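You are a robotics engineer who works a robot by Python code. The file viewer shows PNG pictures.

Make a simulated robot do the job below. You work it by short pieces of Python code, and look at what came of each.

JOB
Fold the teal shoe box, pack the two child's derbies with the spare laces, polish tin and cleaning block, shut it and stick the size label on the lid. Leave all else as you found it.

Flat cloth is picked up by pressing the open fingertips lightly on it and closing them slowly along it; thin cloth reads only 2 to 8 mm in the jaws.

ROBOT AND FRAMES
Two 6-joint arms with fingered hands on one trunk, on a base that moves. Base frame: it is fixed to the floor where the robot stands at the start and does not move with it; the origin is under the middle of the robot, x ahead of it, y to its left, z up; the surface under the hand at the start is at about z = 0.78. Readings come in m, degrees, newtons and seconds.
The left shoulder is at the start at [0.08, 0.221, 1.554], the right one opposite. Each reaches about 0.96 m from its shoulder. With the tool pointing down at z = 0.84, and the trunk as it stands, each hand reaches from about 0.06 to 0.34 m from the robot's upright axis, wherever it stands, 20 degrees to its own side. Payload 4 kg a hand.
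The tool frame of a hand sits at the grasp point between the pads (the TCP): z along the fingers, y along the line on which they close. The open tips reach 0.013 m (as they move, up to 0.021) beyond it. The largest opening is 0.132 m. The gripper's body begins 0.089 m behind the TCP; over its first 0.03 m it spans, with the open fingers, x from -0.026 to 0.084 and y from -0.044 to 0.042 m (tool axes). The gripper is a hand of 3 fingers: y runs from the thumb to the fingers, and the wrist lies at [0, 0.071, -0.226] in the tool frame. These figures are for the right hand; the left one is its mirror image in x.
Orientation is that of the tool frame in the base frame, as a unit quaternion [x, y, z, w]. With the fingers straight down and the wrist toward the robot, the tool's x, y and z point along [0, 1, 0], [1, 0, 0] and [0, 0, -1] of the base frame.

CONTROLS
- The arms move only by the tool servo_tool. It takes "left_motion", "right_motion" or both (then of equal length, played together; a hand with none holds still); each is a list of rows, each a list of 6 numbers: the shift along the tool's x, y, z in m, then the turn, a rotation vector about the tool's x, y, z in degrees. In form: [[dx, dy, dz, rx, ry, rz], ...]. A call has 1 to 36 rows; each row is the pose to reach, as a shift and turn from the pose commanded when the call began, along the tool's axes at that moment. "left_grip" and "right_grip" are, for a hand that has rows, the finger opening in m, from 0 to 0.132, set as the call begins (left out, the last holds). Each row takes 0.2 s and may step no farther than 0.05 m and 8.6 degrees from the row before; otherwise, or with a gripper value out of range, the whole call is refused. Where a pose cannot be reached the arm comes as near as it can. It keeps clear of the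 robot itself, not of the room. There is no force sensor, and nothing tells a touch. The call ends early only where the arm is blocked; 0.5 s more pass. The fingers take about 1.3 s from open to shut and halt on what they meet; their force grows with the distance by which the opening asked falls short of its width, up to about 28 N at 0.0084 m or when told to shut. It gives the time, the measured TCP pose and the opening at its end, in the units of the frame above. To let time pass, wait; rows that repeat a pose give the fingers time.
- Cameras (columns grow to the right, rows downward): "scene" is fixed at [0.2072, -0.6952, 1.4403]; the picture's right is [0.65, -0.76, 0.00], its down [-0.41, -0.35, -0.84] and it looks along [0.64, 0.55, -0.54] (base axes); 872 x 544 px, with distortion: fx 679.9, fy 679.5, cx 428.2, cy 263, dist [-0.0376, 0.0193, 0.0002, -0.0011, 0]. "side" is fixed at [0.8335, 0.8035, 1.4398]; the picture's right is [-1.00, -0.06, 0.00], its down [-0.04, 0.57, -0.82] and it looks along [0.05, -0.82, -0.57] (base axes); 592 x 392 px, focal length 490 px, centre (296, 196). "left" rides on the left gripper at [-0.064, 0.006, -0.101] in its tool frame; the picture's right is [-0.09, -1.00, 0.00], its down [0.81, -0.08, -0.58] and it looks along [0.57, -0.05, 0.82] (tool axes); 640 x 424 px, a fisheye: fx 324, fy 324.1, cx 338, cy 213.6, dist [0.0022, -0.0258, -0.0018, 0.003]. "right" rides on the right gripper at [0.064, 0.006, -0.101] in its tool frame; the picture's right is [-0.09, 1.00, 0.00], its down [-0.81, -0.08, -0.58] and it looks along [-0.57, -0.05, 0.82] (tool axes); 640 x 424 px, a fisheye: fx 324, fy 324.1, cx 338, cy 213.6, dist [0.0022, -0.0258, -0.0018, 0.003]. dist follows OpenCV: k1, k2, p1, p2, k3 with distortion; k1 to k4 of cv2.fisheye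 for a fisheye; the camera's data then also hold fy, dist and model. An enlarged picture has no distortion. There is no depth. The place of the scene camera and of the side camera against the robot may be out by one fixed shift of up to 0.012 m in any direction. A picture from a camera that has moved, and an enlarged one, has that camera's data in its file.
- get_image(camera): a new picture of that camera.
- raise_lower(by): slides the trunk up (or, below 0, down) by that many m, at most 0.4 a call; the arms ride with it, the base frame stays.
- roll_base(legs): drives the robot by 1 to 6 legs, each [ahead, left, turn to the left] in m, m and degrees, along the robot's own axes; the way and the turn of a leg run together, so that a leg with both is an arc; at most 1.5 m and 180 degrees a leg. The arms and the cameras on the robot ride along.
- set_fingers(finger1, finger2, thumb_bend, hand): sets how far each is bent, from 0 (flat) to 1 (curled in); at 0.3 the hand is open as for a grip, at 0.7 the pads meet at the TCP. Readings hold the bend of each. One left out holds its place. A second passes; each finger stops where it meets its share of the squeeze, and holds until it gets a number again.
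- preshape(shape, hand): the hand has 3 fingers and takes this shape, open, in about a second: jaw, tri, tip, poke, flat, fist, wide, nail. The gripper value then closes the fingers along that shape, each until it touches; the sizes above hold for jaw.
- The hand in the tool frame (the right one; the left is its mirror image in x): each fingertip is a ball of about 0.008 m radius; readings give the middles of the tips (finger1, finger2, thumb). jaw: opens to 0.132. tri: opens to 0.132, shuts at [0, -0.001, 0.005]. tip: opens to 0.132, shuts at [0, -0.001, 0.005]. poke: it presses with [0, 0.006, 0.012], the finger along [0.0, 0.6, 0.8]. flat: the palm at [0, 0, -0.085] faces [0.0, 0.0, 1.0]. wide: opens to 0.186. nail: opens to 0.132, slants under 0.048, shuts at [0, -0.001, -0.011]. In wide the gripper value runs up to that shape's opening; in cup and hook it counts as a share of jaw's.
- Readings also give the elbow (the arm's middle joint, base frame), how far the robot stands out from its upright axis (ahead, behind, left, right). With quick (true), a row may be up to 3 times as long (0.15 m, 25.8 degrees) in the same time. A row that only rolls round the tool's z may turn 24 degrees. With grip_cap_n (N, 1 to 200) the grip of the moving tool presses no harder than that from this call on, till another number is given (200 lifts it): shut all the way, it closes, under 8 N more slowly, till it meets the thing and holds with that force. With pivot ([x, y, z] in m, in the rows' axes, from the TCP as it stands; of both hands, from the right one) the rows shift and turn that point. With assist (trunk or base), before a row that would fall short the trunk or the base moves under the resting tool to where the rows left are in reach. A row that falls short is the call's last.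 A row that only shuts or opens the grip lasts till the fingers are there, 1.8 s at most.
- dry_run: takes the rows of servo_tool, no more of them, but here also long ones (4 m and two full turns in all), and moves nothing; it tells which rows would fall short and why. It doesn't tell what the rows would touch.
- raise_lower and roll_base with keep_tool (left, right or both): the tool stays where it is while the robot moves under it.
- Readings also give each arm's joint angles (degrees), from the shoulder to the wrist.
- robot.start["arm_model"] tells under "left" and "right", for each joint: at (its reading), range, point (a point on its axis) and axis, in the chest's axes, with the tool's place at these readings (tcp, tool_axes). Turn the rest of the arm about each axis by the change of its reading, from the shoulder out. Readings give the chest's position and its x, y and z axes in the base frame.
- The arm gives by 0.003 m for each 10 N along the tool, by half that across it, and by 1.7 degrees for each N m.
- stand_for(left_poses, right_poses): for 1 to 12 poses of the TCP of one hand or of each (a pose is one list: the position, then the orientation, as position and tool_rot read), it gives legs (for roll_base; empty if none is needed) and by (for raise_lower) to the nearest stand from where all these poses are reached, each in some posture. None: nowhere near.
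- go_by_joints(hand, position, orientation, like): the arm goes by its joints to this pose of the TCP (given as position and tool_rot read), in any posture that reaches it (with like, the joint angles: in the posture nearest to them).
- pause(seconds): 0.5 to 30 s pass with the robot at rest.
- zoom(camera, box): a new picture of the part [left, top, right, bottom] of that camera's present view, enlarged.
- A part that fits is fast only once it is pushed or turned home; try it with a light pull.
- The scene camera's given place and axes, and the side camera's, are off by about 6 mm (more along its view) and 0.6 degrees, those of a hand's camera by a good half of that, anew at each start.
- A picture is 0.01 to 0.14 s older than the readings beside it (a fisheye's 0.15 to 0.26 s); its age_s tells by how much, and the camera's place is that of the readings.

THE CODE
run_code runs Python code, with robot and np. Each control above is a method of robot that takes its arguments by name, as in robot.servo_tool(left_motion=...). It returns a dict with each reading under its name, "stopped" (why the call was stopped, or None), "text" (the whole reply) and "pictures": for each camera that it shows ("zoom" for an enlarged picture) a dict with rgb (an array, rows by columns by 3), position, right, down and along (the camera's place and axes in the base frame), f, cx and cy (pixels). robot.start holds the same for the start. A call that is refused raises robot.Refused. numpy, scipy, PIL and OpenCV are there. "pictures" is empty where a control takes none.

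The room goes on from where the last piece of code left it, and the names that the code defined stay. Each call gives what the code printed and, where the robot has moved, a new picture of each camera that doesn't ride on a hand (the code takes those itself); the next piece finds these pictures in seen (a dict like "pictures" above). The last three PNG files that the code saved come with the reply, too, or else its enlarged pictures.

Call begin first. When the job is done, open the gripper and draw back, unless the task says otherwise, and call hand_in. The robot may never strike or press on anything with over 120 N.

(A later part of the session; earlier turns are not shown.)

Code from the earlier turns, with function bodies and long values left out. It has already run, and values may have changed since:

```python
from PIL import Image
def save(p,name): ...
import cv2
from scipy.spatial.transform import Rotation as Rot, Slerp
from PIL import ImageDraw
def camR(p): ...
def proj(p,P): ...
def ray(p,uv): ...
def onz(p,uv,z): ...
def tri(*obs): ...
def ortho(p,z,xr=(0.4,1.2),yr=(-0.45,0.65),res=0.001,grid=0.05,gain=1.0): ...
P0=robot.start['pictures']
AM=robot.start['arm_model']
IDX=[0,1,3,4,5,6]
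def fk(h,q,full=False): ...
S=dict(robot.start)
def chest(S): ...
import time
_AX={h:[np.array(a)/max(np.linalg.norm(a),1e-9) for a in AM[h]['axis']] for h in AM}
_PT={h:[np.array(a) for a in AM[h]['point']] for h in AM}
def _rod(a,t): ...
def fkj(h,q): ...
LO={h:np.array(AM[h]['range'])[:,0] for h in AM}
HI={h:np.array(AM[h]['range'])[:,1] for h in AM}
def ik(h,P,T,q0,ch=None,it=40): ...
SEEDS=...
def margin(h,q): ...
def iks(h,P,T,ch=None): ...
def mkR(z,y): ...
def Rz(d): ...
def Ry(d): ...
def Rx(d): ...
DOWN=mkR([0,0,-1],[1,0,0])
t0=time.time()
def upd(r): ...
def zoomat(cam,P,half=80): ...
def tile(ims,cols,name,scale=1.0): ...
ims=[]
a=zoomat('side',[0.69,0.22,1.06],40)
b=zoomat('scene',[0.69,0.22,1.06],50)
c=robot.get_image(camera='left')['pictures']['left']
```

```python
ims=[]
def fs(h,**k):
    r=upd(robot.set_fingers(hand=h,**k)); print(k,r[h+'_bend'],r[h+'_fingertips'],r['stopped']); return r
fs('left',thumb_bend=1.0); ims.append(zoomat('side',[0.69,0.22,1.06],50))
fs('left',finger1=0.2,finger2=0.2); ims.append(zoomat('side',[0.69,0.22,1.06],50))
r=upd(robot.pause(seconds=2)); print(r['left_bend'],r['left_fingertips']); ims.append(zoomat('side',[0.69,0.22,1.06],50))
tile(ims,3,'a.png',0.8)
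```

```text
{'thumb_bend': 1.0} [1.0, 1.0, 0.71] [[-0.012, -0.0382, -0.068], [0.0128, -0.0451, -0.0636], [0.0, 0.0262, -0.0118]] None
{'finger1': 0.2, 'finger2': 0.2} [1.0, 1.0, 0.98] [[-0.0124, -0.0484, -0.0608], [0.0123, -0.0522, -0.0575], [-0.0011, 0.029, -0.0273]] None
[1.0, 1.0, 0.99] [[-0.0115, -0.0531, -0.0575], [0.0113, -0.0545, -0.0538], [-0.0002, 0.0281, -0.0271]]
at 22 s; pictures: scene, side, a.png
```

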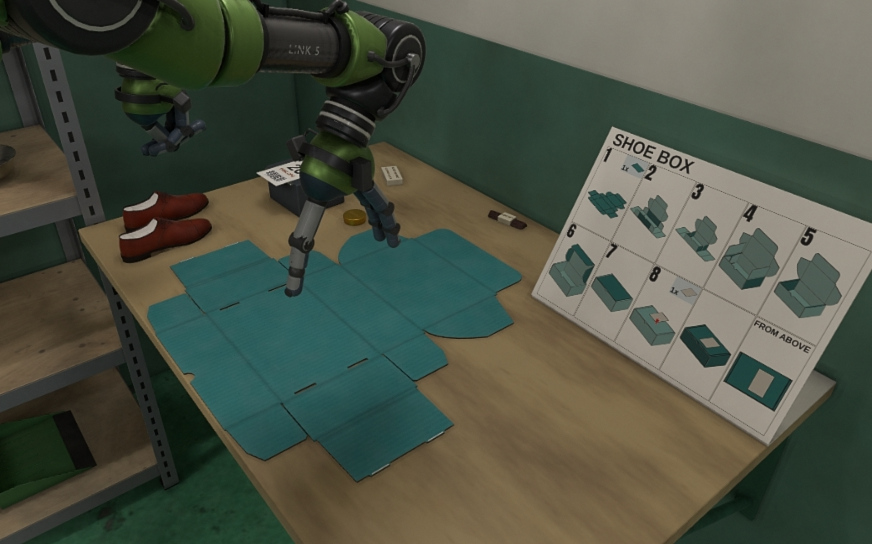

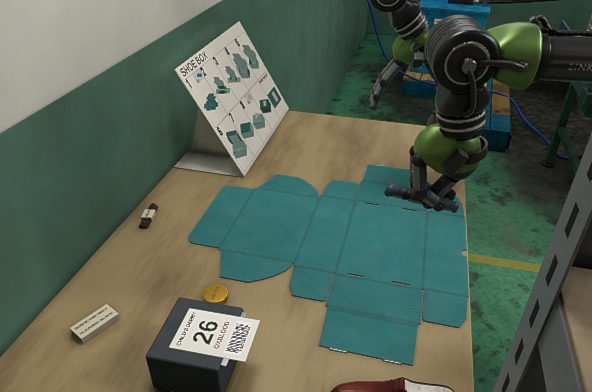

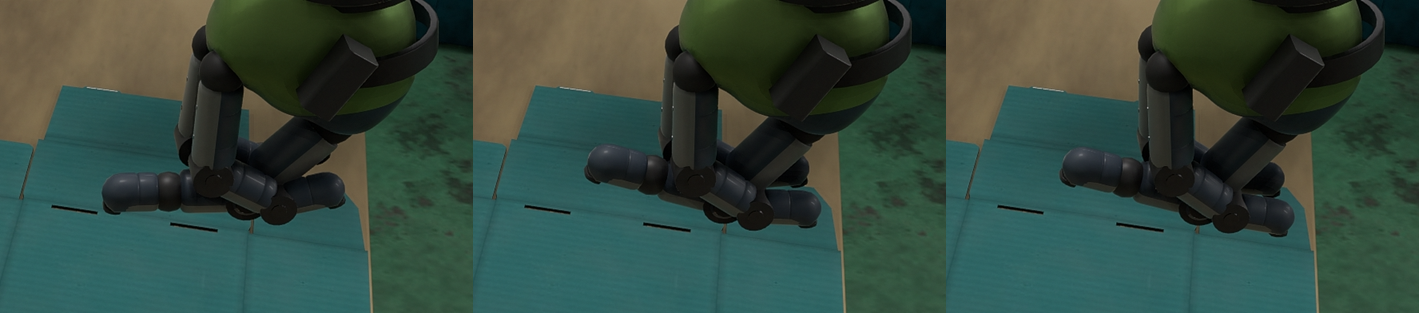

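```python
import datetime; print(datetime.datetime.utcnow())
r=upd(robot.preshape(shape='jaw',hand='left')); print(r['left_bend'],r['left_fingertips'])
r=upd(robot.servo_tool(left_motion=[[0,0,0,0,0,0]]*3,left_grip=0.132)); print(r['left_bend'],r['left_fingertips'],r['stopped'])
for i in range(4):
    r=upd(robot.pause(seconds=4)); print(r['left_bend'],r['left_fingertips'])
save(zoomat('side',[0.69,0.22,1.06],50),'a.png')
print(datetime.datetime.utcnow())
```

```text
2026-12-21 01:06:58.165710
[1.0, 1.0, 0.72] [[-0.0119, -0.0523, -0.0537], [0.0118, -0.0546, -0.0524], [0.0004, 0.0164, -0.0059]]
[1.0, 1.0, 0.31] [[-0.0123, -0.0589, -0.0451], [0.0124, -0.0598, -0.0445], [-0.0001, -0.0149, 0.0124]] None
[1.0, 1.0, 0.31] [[-0.0123, -0.0589, -0.0451], [0.0125, -0.06, -0.0451], [-0.0001, -0.0149, 0.0124]]
[1.0, 1.0, 0.31] [[-0.0118, -0.0591, -0.0463], [0.0124, -0.06, -0.046], [-0.0001, -0.0149, 0.0124]]
[1.0, 1.0, 0.31] [[-0.0118, -0.0591, -0.0463], [0.0115, -0.0601, -0.0444], [-0.0003, -0.0161, 0.0126]]
[1.0, 1.0, 0.31] [[-0.0118, -0.0591, -0.0463], [0.0115, -0.0601, -0.0444], [-0.0003, -0.0161, 0.0126]]
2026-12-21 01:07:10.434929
at 41 s; pictures: scene, side, a.png
```

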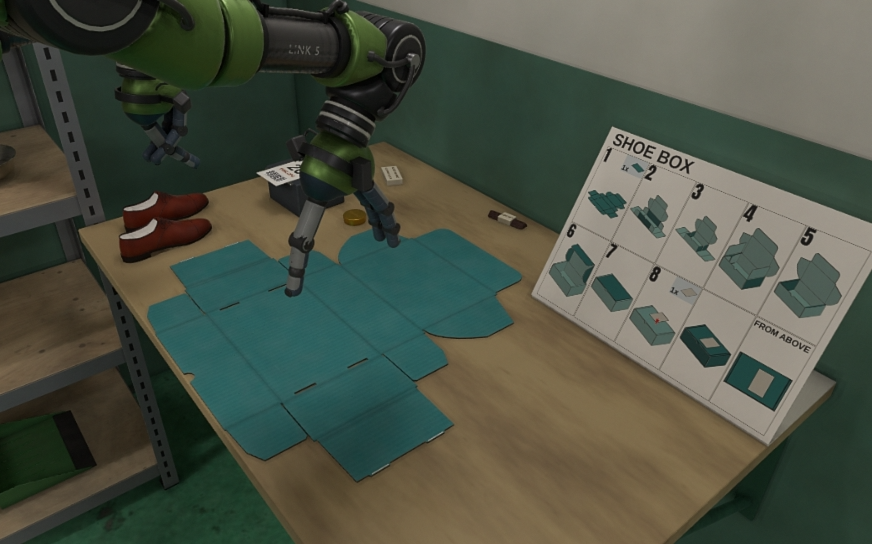

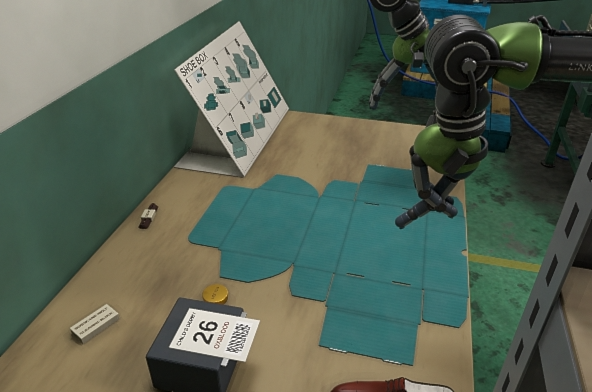

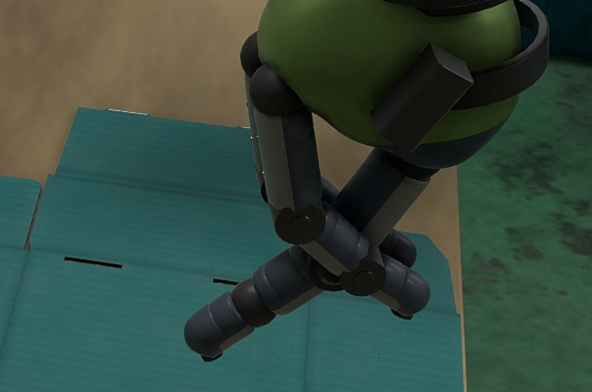

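```python
def pose(h): return np.array(S[h+'_position'],float),Rot.from_quat(S[h+'_tool_rot']).as_matrix()
def planeview(p,O,U,V,ur,vr,res=0.0003,grid=0.01,gain=1.0,lab=2):
    us=np.arange(ur[0],ur[1],res); vs=np.arange(vr[0],vr[1],res)
    A,B=np.meshgrid(us,vs); P=np.asarray(O)+A[...,None]*np.asarray(U)+B[...,None]*np.asarray(V)
    uv=proj(p,P).astype(np.float32)
    im=cv2.remap(np.asarray(p['rgb']).astype(np.uint8),uv[...,0],uv[...,1],cv2.INTER_CUBIC)
    I=Image.fromarray(np.clip(im*float(gain),0,255).astype(np.uint8)); d=ImageDraw.Draw(I)
    if grid:
        for i in range(int(np.ceil(ur[0]/grid)),int(ur[1]/grid)+1):
            u=(i*grid-ur[0])/res
            if i%lab==0: d.text((u-8,0),'%d'%round(i*grid*1000),fill=(255,255,0))
            for j in range(int(np.ceil(vr[0]/grid)),int(vr[1]/grid)+1):
                v=(j*grid-vr[0])/res; d.line([u-1,v,u+1,v],fill=(255,255,0)); d.line([u,v-1,u,v+1],fill=(255,255,0))
        for j in range(int(np.ceil(vr[0]/grid)),int(vr[1]/grid)+1):
            if j%lab==0: d.text((0,(j*grid-vr[0])/res-5),'%d'%round(j*grid*1000),fill=(255,255,0))
    return I
Pl,Tl=pose('left'); Pr,Tr=pose('right')
a=zoomat('side',[0.69,0.22,1.06],50); b=zoomat('scene',[0.69,0.22,1.06],60); c=zoomat('scene',Pr+[0,0,0.05],110)
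i1=planeview(a,Pl+Tl[:,0]*0.012,Tl[:,1],Tl[:,2],(-0.1,0.1),(-0.15,0.04),gain=2)
i2=planeview(b,Pl-Tl[:,0]*0.012,Tl[:,1],Tl[:,2],(-0.1,0.1),(-0.15,0.04),gain=3)
tile([i1,i2],2,'a.png')
planeview(c,Pr-Tr[:,0]*0.012,Tr[:,1],Tr[:,2],(-0.12,0.12),(-0.18,0.04),gain=2.5).save('b.png')
```

```text
at 43 s; pictures: a.png, b.png
```

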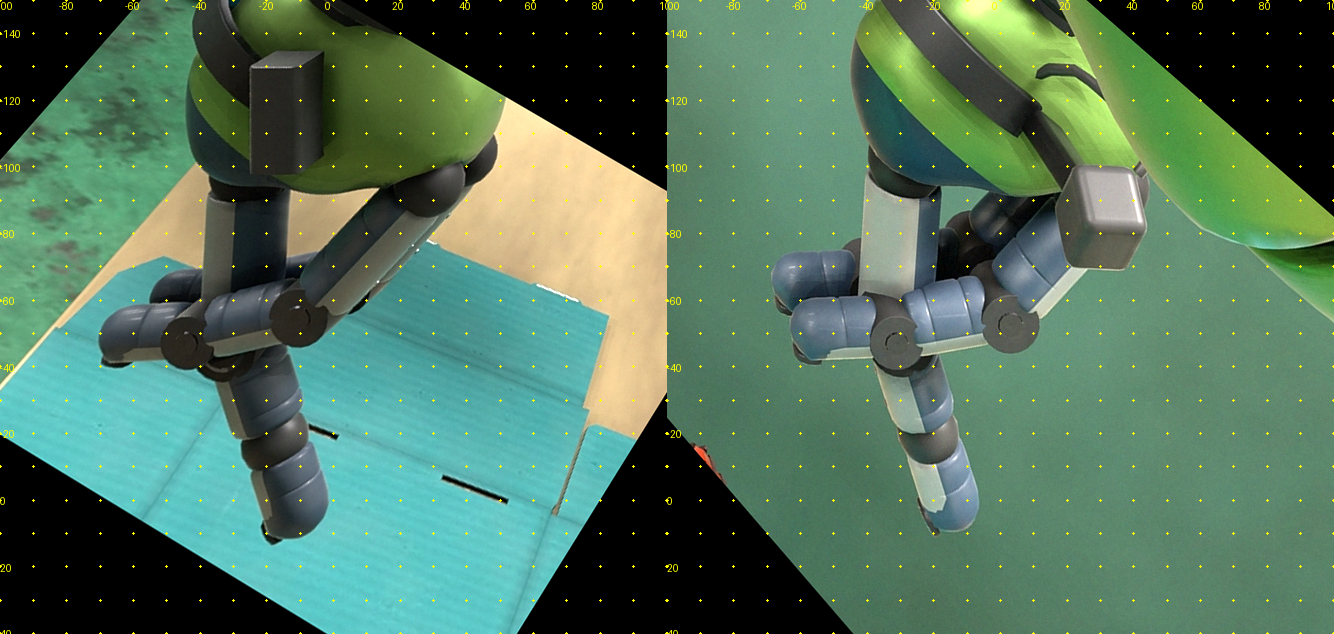

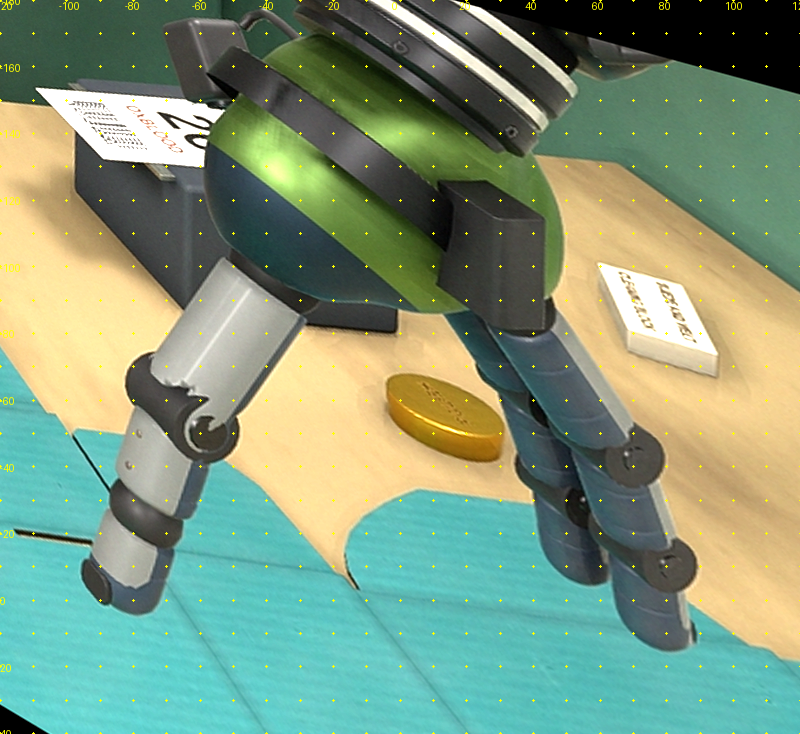

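```python
def tips(h): return np.array(S[h+'_fingertips'])
def show(tag,h='left'): print(tag,S[h+'_bend'],(tips(h)[:,1:]*1000).round().astype(int).tolist())
upd(robot.preshape(shape='flat',hand='left')); show('flat')
upd(robot.pause(seconds=2)); show('..')
upd(robot.preshape(shape='poke',hand='left')); show('poke')
upd(robot.pause(seconds=2)); show('..')
upd(robot.preshape(shape='flat',hand='left')); show('flat')
upd(robot.preshape(shape='jaw',hand='left')); show('jaw')
upd(robot.servo_tool(left_motion=[[0,0,0,0,0,0]]*8,left_grip=0.0)); show('shut')
upd(robot.servo_tool(left_motion=[[0,0,0,0,0,0]]*8,left_grip=0.132)); show('open')
for k in [dict(finger1=0.0),dict(finger2=0.0),dict(thumb_bend=0.7),dict(finger1=0.0,finger2=0.0),dict(finger1=0.0,finger2=0.0),dict(thumb_bend=0.0),dict(thumb_bend=0.0),dict(finger1=1.0,finger2=0.0),dict(finger1=0.0,finger2=1.0)]:
    upd(robot.set_fingers(hand='left',**k)); show(k)
save(zoomat('side',[0.69,0.22,1.06],50),'a.png')
```

```text
flat [0.83, 0.82, 0.0] [[-28, -3], [-26, -1], [20, 3]]
.. [0.81, 0.82, 0.06] [[-24, 0], [-26, -1], [22, 2]]
poke [0.95, 0.95, 0.7] [[-16, -40], [-14, -40], [39, -17]]
.. [0.95, 0.95, 0.7] [[-14, -40], [-15, -40], [39, -18]]
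flat [0.73, 0.75, 0.06] [[-6, 9], [-9, 7], [30, -4]]
jaw [0.36, 0.34, 0.29] [[64, 10], [66, 8], [-65, 9]]
shut [0.73, 0.73, 0.73] [[2, 2], [2, 3], [2, 0]]
open [0.3, 0.3, 0.3] [[74, 5], [73, 5], [-75, 4]]
{'finger1': 0.0} [0.01, 0.3, 0.3] [[103, -12], [73, 5], [-75, 4]]
{'finger2': 0.0} [0.0, 0.0, 0.3] [[104, -14], [103, -12], [-75, 4]]
{'thumb_bend': 0.7} [0.0, 0.0, 0.68] [[104, -14], [103, -12], [-16, 6]]
{'finger1': 0.0, 'finger2': 0.0} [0.0, 0.0, 0.7] [[104, -14], [103, -12], [-8, 4]]
{'finger1': 0.0, 'finger2': 0.0} [0.0, 0.0, 0.7] [[104, -14], [103, -12], [-8, 4]]
{'thumb_bend': 0.0} [0.0, 0.0, 0.06] [[104, -14], [103, -12], [-98, -11]]
{'thumb_bend': 0.0} [0.0, 0.0, 0.03] [[104, -14], [103, -12], [-104, -15]]
{'finger1': 1.0, 'finger2': 0.0} [0.54, 0.0, 0.04] [[28, 14], [103, -12], [-104, -15]]
{'finger1': 0.0, 'finger2': 1.0} [0.21, 0.57, 0.04] [[81, 4], [26, 12], [-104, -15]]
at 71 s; pictures: scene, side, a.png
```

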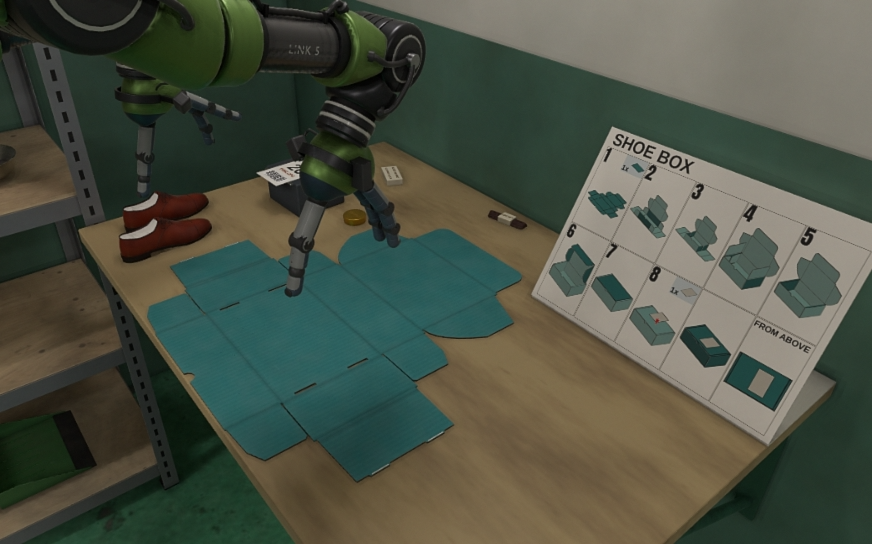

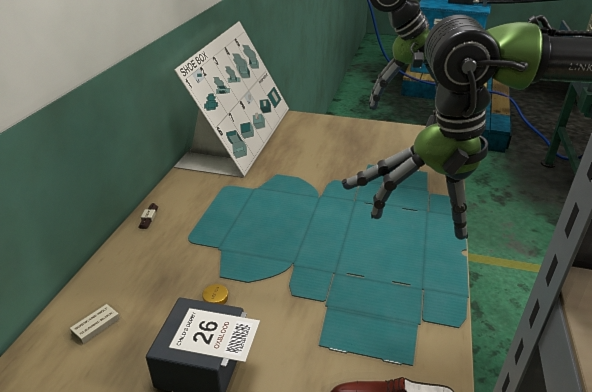

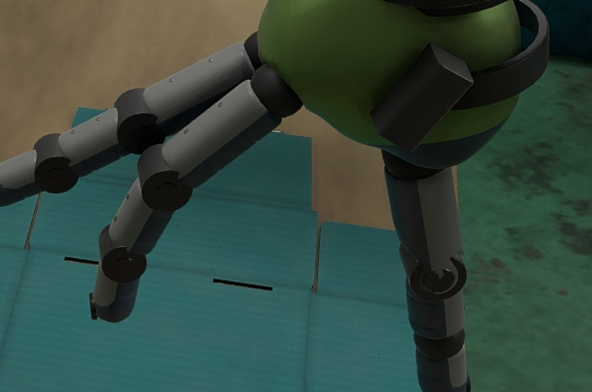

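```python
def hold(h,n=3,grip=None,**kw):
    a={h+'_motion':[[0,0,0,0,0,0]]*n}
    if grip is not None: a[h+'_grip']=grip
    return upd(robot.servo_tool(**a,**kw))
def handview(h='left',cam='side',x=0.012):
    P,T=pose(h); a=zoomat(cam,P-T[:,2]*0.05,62)
    return planeview(a,P+T[:,0]*x,T[:,1],T[:,2],(-0.125,0.125),(-0.12,0.04),gain=1.8,res=0.0005)
upd(robot.set_fingers(hand='left',finger1=0.3,finger2=0.3,thumb_bend=0.0)); upd(robot.pause(seconds=1))
ims=[]; FB={}
for b in (0.0,0.15,0.3,0.4,0.5,0.6,0.7,0.8,0.9,1.0):
    upd(robot.set_fingers(hand='left',finger1=b,finger2=b)); upd(robot.pause(seconds=1)); show(b); FB[b]=tips('left')[:2,1:].mean(0)
    if b in(0.0,0.5,0.7,0.85,1.0): ims.append(handview())
upd(robot.set_fingers(hand='left',finger1=0.0,finger2=0.0)); upd(robot.pause(seconds=2)); show('open')
TB={}
for b in (0.15,0.3,0.4,0.5,0.6,0.7,0.8,0.9,1.0):
    upd(robot.set_fingers(hand='left',thumb_bend=b)); upd(robot.pause(seconds=1)); show(b); TB[b]=tips('left')[2,1:]
    if b in(0.5,1.0): ims.append(handview())
upd(robot.set_fingers(hand='left',thumb_bend=0.3)); upd(robot.pause(seconds=1.5))
tile(ims,3,'a.png')
upd(robot.preshape(shape='nail',hand='left')); show('nail'); ims=[]
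for g in (0.1,0.07,0.048,0.035,0.02,0.008):
    hold('left',5,g); show(g); ims.append(handview())
tile(ims,3,'b.png')
hold('left',5,0.132); upd(robot.preshape(shape='jaw',hand='left')); ims=[]
for g in (0.132,0.1,0.07,0.04,0.02,0.005):
    hold('left',5,g); show(g); ims.append(handview())
tile(ims,3,'c.png')
```

```text
0.0 [0.01, 0.0, 0.05] [[102, -11], [104, -13], [-104, -15]]
0.15 [0.11, 0.15, 0.05] [[93, -5], [90, -3], [-104, -15]]
0.3 [0.3, 0.3, 0.05] [[75, 5], [74, 5], [-104, -15]]
0.4 [0.39, 0.4, 0.05] [[58, 6], [58, 6], [-104, -15]]
0.5 [0.5, 0.5, 0.06] [[41, 5], [41, 4], [-104, -15]]
0.6 [0.6, 0.6, 0.06] [[24, 6], [25, 5], [-104, -15]]
0.7 [0.7, 0.7, 0.06] [[8, 5], [8, 6], [-104, -15]]
0.8 [0.8, 0.8, 0.06] [[-8, -9], [-8, -9], [-104, -15]]
0.9 [0.9, 0.9, 0.06] [[-18, -25], [-17, -26], [-104, -15]]
1.0 [1.0, 1.0, 0.06] [[-22, -44], [-22, -43], [-104, -15]]
open [0.14, 0.13, 0.06] [[91, -5], [92, -5], [-104, -15]]
0.15 [0.01, 0.0, 0.04] [[103, -13], [104, -13], [-91, -4]]
0.3 [0.01, 0.0, 0.26] [[103, -13], [104, -13], [-75, 4]]
0.4 [0.01, 0.0, 0.4] [[103, -13], [104, -13], [-58, 4]]
0.5 [0.01, 0.0, 0.5] [[103, -13], [104, -13], [-41, 5]]
0.6 [0.01, 0.0, 0.6] [[103, -13], [104, -13], [-26, 4]]
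0.7 [0.01, 0.0, 0.7] [[103, -13], [104, -13], [-9, 4]]
0.8 [0.01, 0.0, 0.8] [[103, -13], [104, -13], [5, -4]]
0.9 [0.01, 0.0, 0.89] [[103, -13], [104, -13], [18, -12]]
1.0 [0.01, 0.0, 1.0] [[103, -13], [104, -13], [28, -27]]
nail [0.29, 0.29, 0.3] [[75, 5], [75, 5], [-75, 4]]
0.1 [0.4, 0.4, 0.4] [[58, 5], [58, 5], [-59, 4]]
0.07 [0.49, 0.49, 0.48] [[42, 4], [43, 4], [-44, 2]]
0.048 [0.59, 0.59, 0.48] [[32, -11], [32, -11], [-33, -12]]
0.035 [0.64, 0.64, 0.48] [[25, -11], [26, -12], [-26, -12]]
0.02 [0.7, 0.7, 0.49] [[18, -11], [18, -11], [-18, -12]]
0.008 [0.73, 0.72, 0.54] [[12, -11], [13, -11], [-13, -13]]
0.132 [0.3, 0.3, 0.26] [[74, 5], [74, 6], [-75, 4]]
0.1 [0.4, 0.4, 0.4] [[58, 5], [58, 5], [-59, 4]]
0.07 [0.49, 0.49, 0.49] [[42, 4], [43, 4], [-44, 4]]
0.04 [0.58, 0.58, 0.58] [[28, 5], [28, 5], [-30, 5]]
0.02 [0.64, 0.64, 0.64] [[18, 5], [17, 5], [-19, 4]]
0.005 [0.69, 0.69, 0.68] [[10, 5], [10, 6], [-11, 4]]
at 143 s; pictures: scene, side, a.png, b.png, c.png
```

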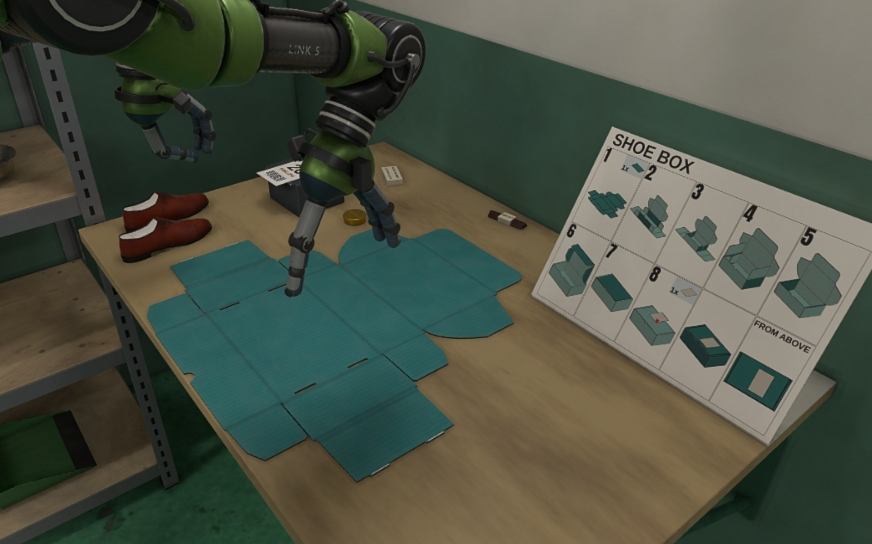

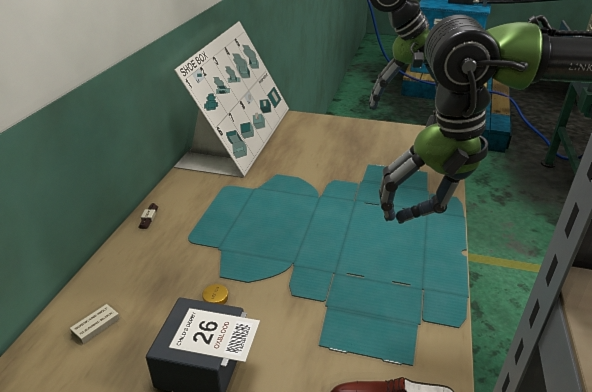

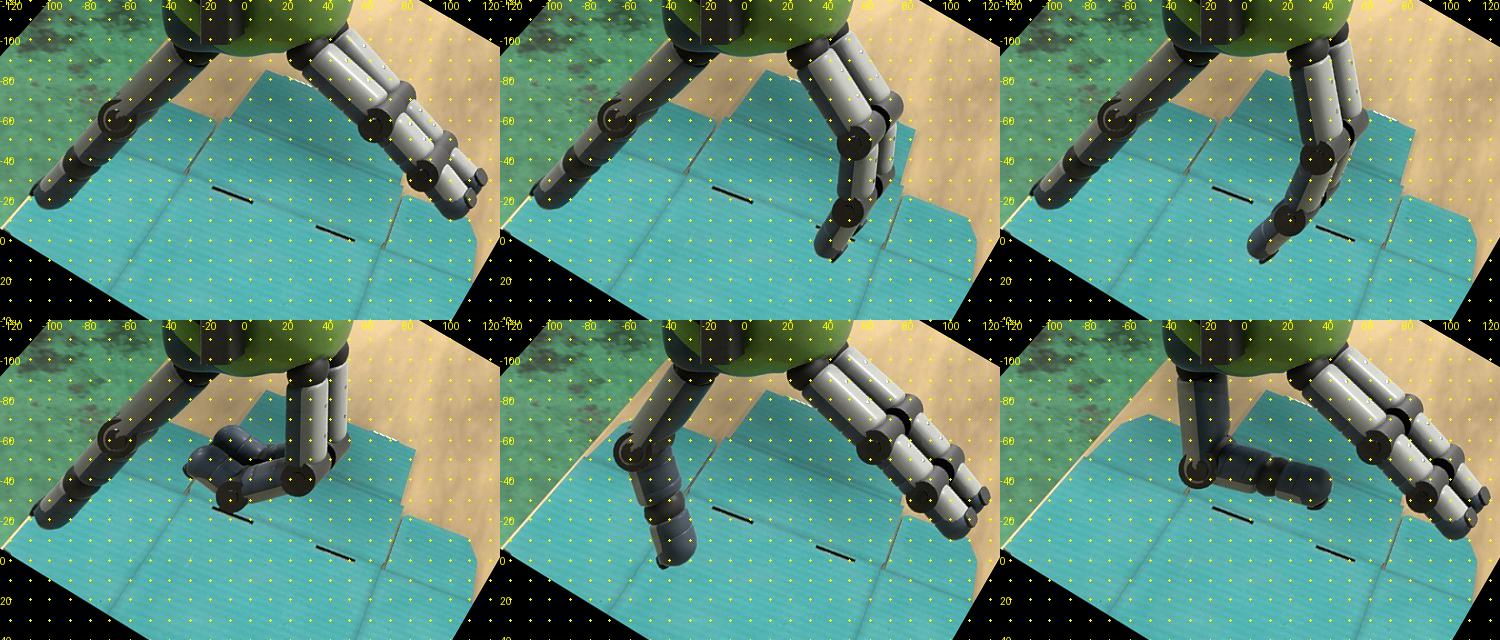

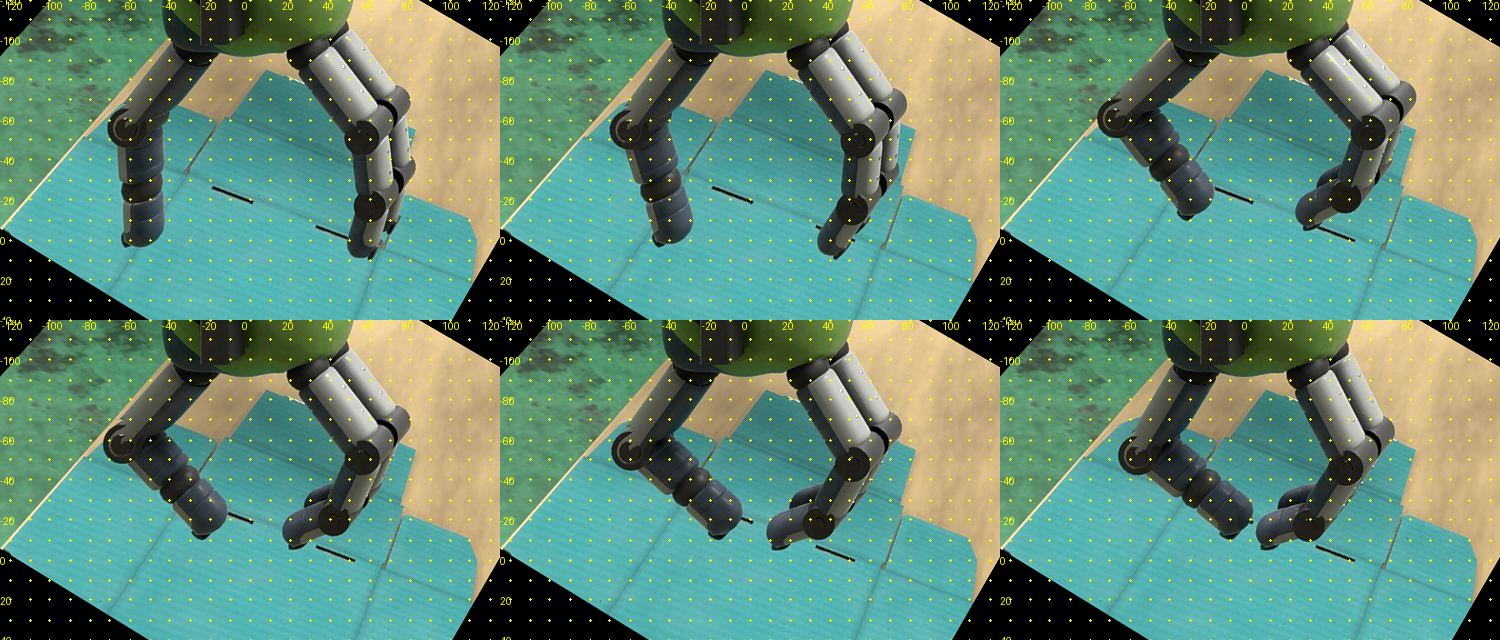

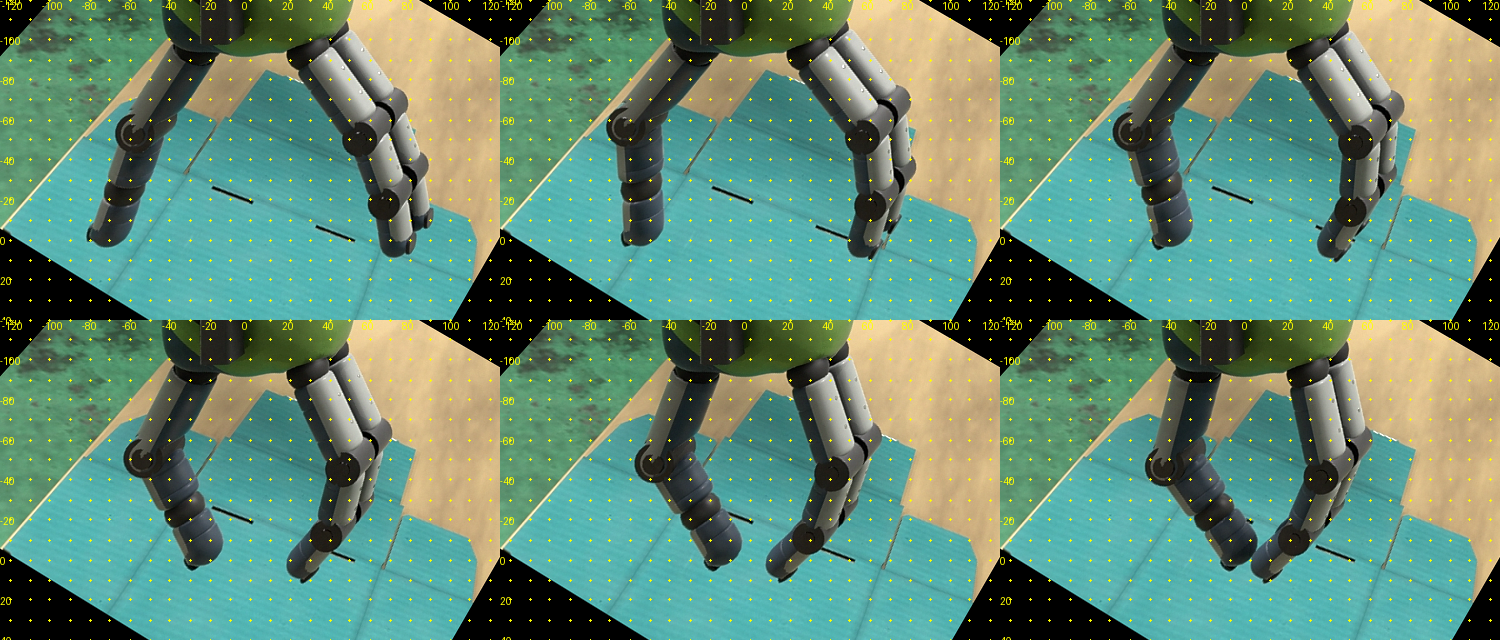

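```python
HS=('left','right')
CMD={h:pose(h) for h in HS}
def sync(hs=HS):
    for h in hs: CMD[h]=pose(h)
def ang(Ta,Tb): return np.degrees(np.linalg.norm(Rot.from_matrix(Ta.T@Tb).as_rotvec()))
def seg(a,b,ds=0.03,da=6,n=None):
    if n is None: n=max(1,int(np.ceil(max(np.linalg.norm(b[0]-a[0])/ds,ang(a[1],b[1])/da)-1e-9)))
    rv=Rot.from_matrix(a[1].T@b[1]).as_rotvec()
    return [(a[0]+(b[0]-a[0])*k/n,a[1]@Rot.from_rotvec(rv*k/n).as_matrix()) for k in range(1,n+1)]
def path(h,wps,ds=0.03,da=6,start=None):
    a=start or CMD[h]; out=[]
    for P,T in wps:
        b=(np.array(P,float) if P is not None else a[0],T if T is not None else a[1]); out+=seg(a,b,ds,da); a=b
    return out
def check(h,pth,q=None,ch=None,verbose=True):
    q=np.array(S[h+'_joint angles'],float) if q is None else q; mm=999; me=0; mj=0; wi=0
    for i,(P,T) in enumerate(pth):
        q2,e=ik(h,P,T,q,ch); mj=max(mj,np.abs(q2-q).max()); q=q2
        if margin(h,q)<mm: mm=margin(h,q); wi=i
        me=max(me,e)
    if verbose: print('check',h,'n',len(pth),'margin %.0f@%d err %.4f maxstep %.0f'%(mm,wi,me,mj),q.round())
    return me<0.002,q,mm
def rows(h,pth):
    P0_,T0=CMD[h]
    return [[float(x) for x in np.r_[T0.T@(P-P0_),np.degrees(Rot.from_matrix(T0.T@T).as_rotvec())]] for P,T in pth]
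class Halt(Exception): pass
def play(left=None,right=None,lg=None,rg=None,quiet=False,force=False,**kw):
    ps={h:list(p) for h,p in(('left',left),('right',right)) if p}
    if not force:
        for h,p in ps.items():
            ok,q,mm=check(h,p,verbose=False)
            if not ok:
                check(h,p); raise Halt('out of reach '+h)
    n=max(len(p) for p in ps.values())
    for h in ps: ps[h]+=[ps[h][-1]]*(n-len(ps[h]))
    g={'left':lg,'right':rg}
    for i in range(0,n,36):
        a={}
        for h,p in ps.items():
            a[h+'_motion']=rows(h,p[i:i+36])
            if i==0 and g[h] is not None: a[h+'_grip']=g[h]
        r=upd(robot.servo_tool(**a,**kw))
        if r['stopped']:
            sync(ps.keys()); print('STOPPED',r['stopped']); raise Halt(r['stopped'])
        for h,p in ps.items(): CMD[h]=p[i:i+36][-1]
    if not quiet:
        for h in ps: print(h,'at',pose(h)[0],'err mm',((pose(h)[0]-CMD[h][0])*1000).round(1),'deg %.1f'%ang(pose(h)[1],CMD[h][1]),'w',S[h+'_width'])
    return r
def go(h,*wps,ds=0.03,da=6,grip=None,**kw):
    return play(**{h:path(h,wps,ds,da),h[0]+'g':grip},**kw)
def refine(h):
    tgt=CMD[h]; sync([h]); play(**{h:[tgt,tgt]},force=True)
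hold('left',5,0.132)
print(robot.stand_for(right_poses=[[1.25,-0.05,0.80]+list(Rot.from_matrix(Rz(-135)@DOWN).as_quat())]))
# shelf upright and items by triangulation
print('laces',tri((P0['scene'],(507,218)),(P0['side'],(149,214))))
print('block',tri((P0['scene'],(392,172)),(P0['side'],(94,320))))
print('tin',tri((P0['scene'],(355,214)),(P0['side'],(216,291))))
print('card top',tri((P0['scene'],(612,127)),(P0['side'],(175,68))))
print('card foot',tri((P0['scene'],(532,294)),(P0['side'],(244,176))))
print('shelf foot',onz(P0['scene'],(170,484),0.0))
```

```text
{'stopped': None, 'text': 'legs: [[0.525, 0.075, 0.0], [0.0, 0.0, 15.0]]\nby: -0.4', 'legs': [[0.525, 0.075, 0.0], [0.0, 0.0, 15.0]], 'by': -0.4, 'pictures': {}}
laces (array([ 1.2128, -0.048 ,  0.7907]), [0.0003321774589804916, 0.0003321774589807311])
block (array([1.2099, 0.2612, 0.7978]), [0.0007207216911394332, 0.0007207216911396439])
tin (array([1.0171, 0.1823, 0.7987]), [0.000945298994937932, 0.0009452989949382364])
card top (array([ 1.1736, -0.2584,  1.0475]), [0.0017738573625682666, 0.0017738573625686901])
card foot (array([ 1.028 , -0.2265,  0.786 ]), [0.00036580996077607803, 0.0003658099607759464])
shelf foot [ 0.6699  0.5841 -0.    ]
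at 145 s; pictures: scene, side
```

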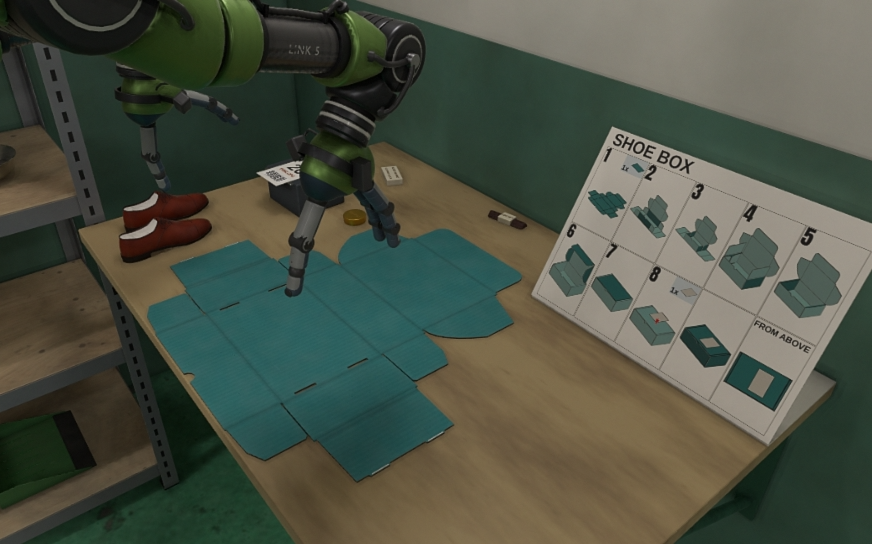

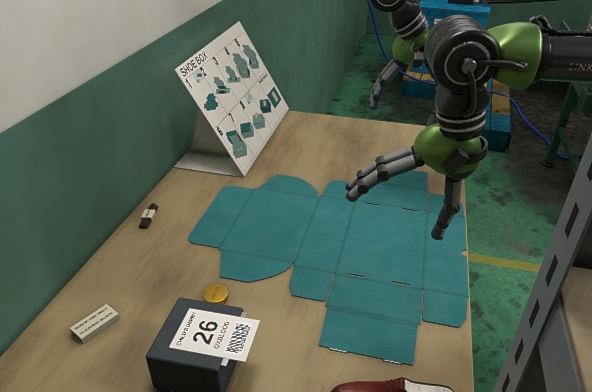

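```python
r=upd(robot.roll_base(legs=[[0.11,0.12,0],[0,0,-11.3]])); print(r['text']); sync()
```

```text
t: 147.7
left_position: [0.8672, 0.1949, 1.016]
left_tool_rot: [0.749, 0.615, 0.156, 0.191]
left_width: 0.1305
left_shape: jaw
left_bend: [0.3, 0.3, 0.31]
left_fingertips: [[-0.012, 0.0739, 0.0046], [0.0123, 0.073, 0.0051], [0.0006, -0.0752, 0.0044]]
left_joint angles: [0.0, 36.4, 0.0, 55.8, 0.0, -103.5, 0.0]
left_elbow: [0.4805, 0.2723, 1.276]
right_position: [0.7235, -0.1855, 1.0118]
right_tool_rot: [0.772, 0.635, -0.001, -0.002]
right_width: 0.132
right_shape: jaw
right_bend: [0.3, 0.3, 0.3]
right_fingertips: [[0.0116, 0.0738, 0.0055], [-0.0124, 0.0738, 0.0053], [0.0002, -0.0747, 0.0041]]
right_joint angles: [-3.7, 53.9, 0.0, 21.5, 2.6, -115.3, 3.9]
right_elbow: [0.4697, -0.1537, 1.3647]
trunk travel left (down, up): [-0.806, 0.034]
robot x, y, heading: [0.1088, 0.1216, -11.1]
stands out: [0.806, 0.29, 0.292, 0.297]
chest position: [0.1173, 0.1184, 1.5541]
chest axes: [[0.9809, -0.1944, -0.0044], [0.1944, 0.9809, 0.0003], [0.0042, -0.0011, 1.0]]
at 148 s; pictures: scene, side
```

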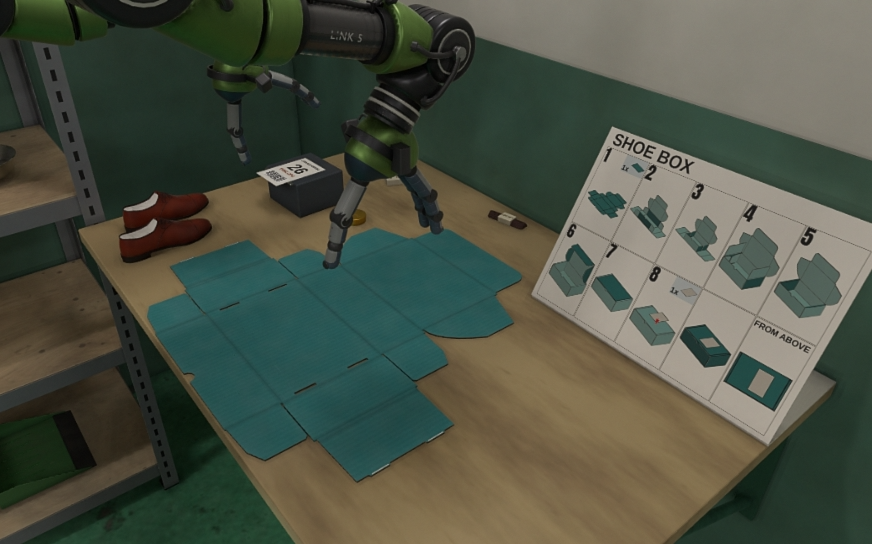

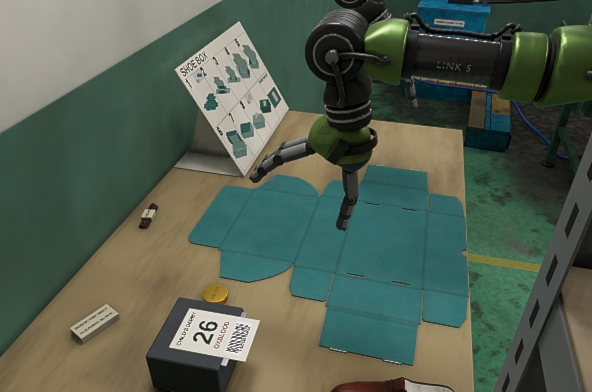

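```python
YAW=-11.4; RW=Rz(YAW); OW=np.array([0.70,0.0,0.78])
def W(x,y=None,z=None):
    v=np.array(x if y is None else [x,y,z],float); return OW+v@RW.T
def toW(P): return (np.asarray(P)-OW)@RW
def ori(yaw=0,pitch=0,roll=0):
    "tool down, turned by yaw about vertical (fingers side: 0 away, 90 left), then leaned: pitch>0 tips point away, roll>0 tips point left"
    return RW@Rx(roll)@Ry(-pitch)@Rz(yaw)@DOWN
SG={'left':1,'right':-1}
def cam(h): return robot.get_image(camera=h)['pictures'][h]
pl=path('left',[(W(0.05,0.2,0.25),ori(0,35)),(W(0.0,0.17,0.22),ori(90,35))]); pr=path('right',[(W(0.05,-0.2,0.25),ori(0,35)),(W(0.0,-0.17,0.22),ori(-90,35))])
check('left',pl); check('right',pr)
play(pl,pr)
SV=[]
def snap():
    upd(robot.pause(seconds=0.5))
    for h in HS:
        p=cam(h); p['h']=h; p['pose']=pose(h); SV.append(p)
snap()
tile(SV[-2:],2,'a.png')
```

```text
check left n 18 margin 7@2 err 0.0000 maxstep 10 [  3.   2.   0.  95.  45. -71.  69.]
check right n 21 margin 0@0 err 0.0364 maxstep 19 [  3.   1.   0.  96.  45. -71.  69.]
check right n 21 margin 0@0 err 0.0364 maxstep 19 [  3.   1.   0.  96.  45. -71.  69.]
Traceback (most recent call last):
  File "code16", line 13, in <module>
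    play(pl,pr)
    ~~~~^^^^^^^
  File "code14", line 34, in play
    check(h,p); raise Halt('out of reach '+h)
                ^^^^^^^^^^^^^^^^^^^^^^^^^^^^^
Halt: out of reach right
at 148 s; pictures: none, as the robot has not moved
```

```python
SV=[]
def snap():
    upd(robot.pause(seconds=0.5))
    for h in HS:
        p=cam(h); p['h']=h; p['pose']=pose(h); SV.append(p)
pr=path('right',[(CMD['right'][0]+RW@[0.06,0,0.01],ori(0,25)),(W(0.05,-0.2,0.25),ori(-20,35)),(W(0.0,-0.17,0.22),ori(-90,35))])
check('right',pr)
play(pl,pr,force=True)
snap()
tile(SV[-2:],2,'a.png'); print(S['left_joint angles'],S['right_joint angles'],S['chest position'])
```

```text
check right n 21 margin 1@1 err 0.0002 maxstep 11 [  3.   1.   0.  96.  45. -71.  69.]
left at [0.7327 0.1675 1.    ] err mm [-0.9  0.9  0. ] deg 0.1 w 0.1305
right at [ 0.6604 -0.1657  1.0026] err mm [-6.   0.9  2.6] deg 0.3 w 0.132
[2.6, 1.4, 0.0, 96.0, 44.5, -71.2, 69.2] [3.2, 0.1, 0.0, 97.7, 44.4, -71.3, 69.1] [0.1137, 0.1193, 1.5541]
at 154 s; pictures: scene, side, a.png
```

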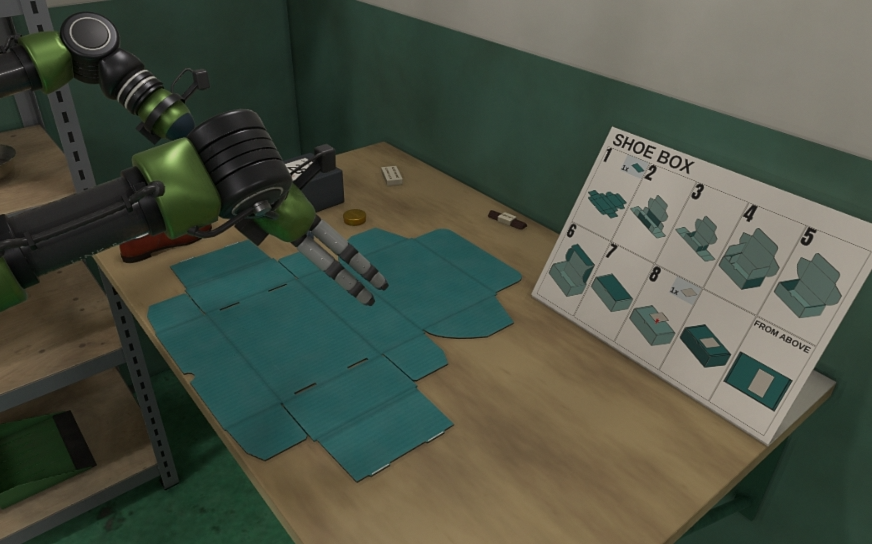

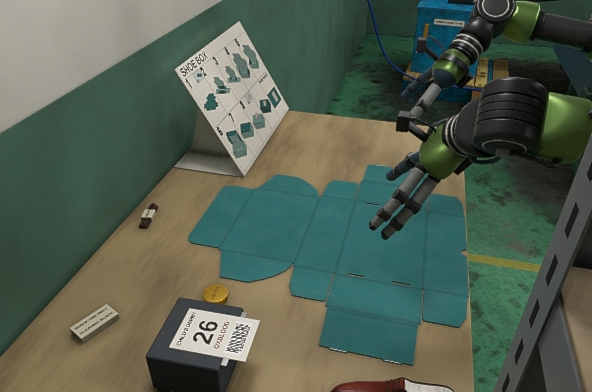

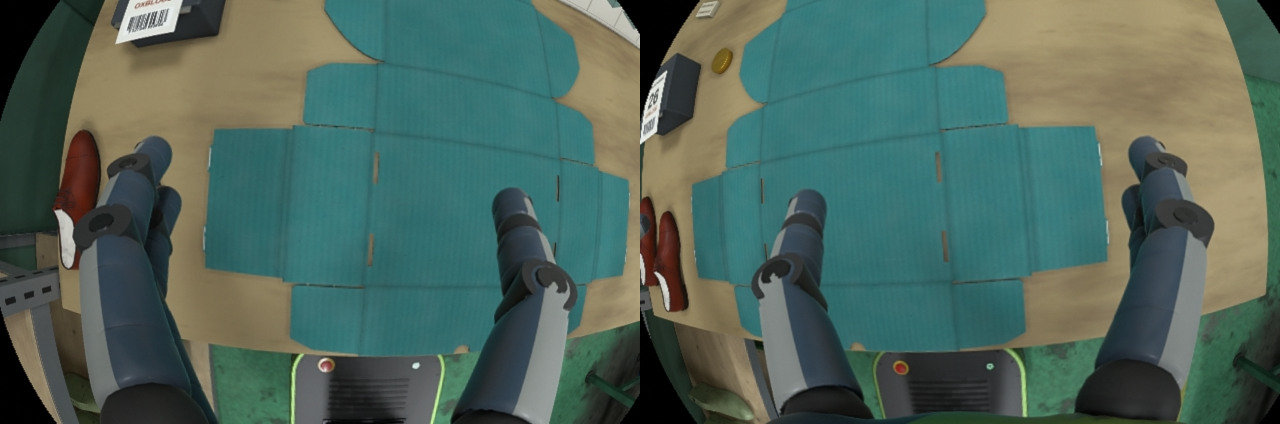

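```python
refine('right')
for (x,y,z,yaw,pit) in [(0.15,0.17,0.22,90,35),(0.10,0.14,0.13,70,45),(0.0,0.14,0.12,120,30),(0.02,0.22,0.2,40,40)]:
    play(path('left',[(W(x,y,z),ori(yaw,pit))]),path('right',[(W(x,-y,z),ori(-yaw,pit))])); snap()
def orthoW(p,z=0.002,xr=(-0.2,0.45),yr=(-0.35,0.35),res=0.001,grid=0.05,gain=1.0):
    "up = +X, left = +Y"
    xs=np.arange(xr[1],xr[0],-res); ys=np.arange(yr[1],yr[0],-res)
    X,Y=np.meshgrid(xs,ys,indexing='ij'); P=W(np.stack([X,Y,np.full_like(X,z)],-1))
    uv=proj(p,P).astype(np.float32)
    im=cv2.remap(np.asarray(p['rgb']).astype(np.uint8),uv[...,0],uv[...,1],cv2.INTER_CUBIC)
    I=Image.fromarray(np.clip(im*float(gain),0,255).astype(np.uint8)); d=ImageDraw.Draw(I)
    if grid:
        for x in np.arange(np.ceil(xr[0]/grid)*grid,xr[1],grid):
            v=(xr[1]-x)/res; d.text((0,v-5),'%d'%round(x*1000),fill=(255,255,0))
            for y in np.arange(np.ceil(yr[0]/grid)*grid,yr[1],grid):
                u=(yr[1]-y)/res; d.line([u-2,v,u+2,v],fill=(255,255,0)); d.line([u,v-2,u,v+2],fill=(255,255,0))
        for y in np.arange(np.ceil(yr[0]/grid)*grid,yr[1],grid):
            d.text(((yr[1]-y)/res-8,0),'%d'%round(y*1000),fill=(255,255,0))
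    return I
tile([orthoW(p) for p in SV[:4]],2,'a.png'); tile([orthoW(p) for p in SV[4:]],2,'b.png',0.8)
```

```text
right at [ 0.6673 -0.1655  0.9991] err mm [ 0.9  1.1 -0.9] deg 0.3 w 0.132
left at [0.8807 0.1387 0.9975] err mm [ 0.1  1.7 -2.5] deg 0.1 w 0.1305
right at [ 0.816  -0.1951  0.997 ] err mm [ 2.6  1.2 -3. ] deg 0.4 w 0.132
left at [0.8256 0.1203 0.9115] err mm [-0.1  2.8  1.5] deg 0.2 w 0.1305
right at [ 0.7711 -0.154   0.9066] err mm [ 0.7  3.  -3.4] deg 0.5 w 0.132
left at [0.7276 0.1375 0.8999] err mm [-0.1  0.3 -0.1] deg 0.2 w 0.1305
right at [ 0.6724 -0.136   0.899 ] err mm [ 0.1  1.2 -1. ] deg 0.2 w 0.132
left at [0.7618 0.2118 0.98  ] err mm [-1.3  0.1 -0. ] deg 0.2 w 0.1305
right at [ 0.6768 -0.2194  0.9797] err mm [ 0.7  0.2 -0.3] deg 0.3 w 0.132
at 167 s; pictures: scene, side, a.png, b.png
```

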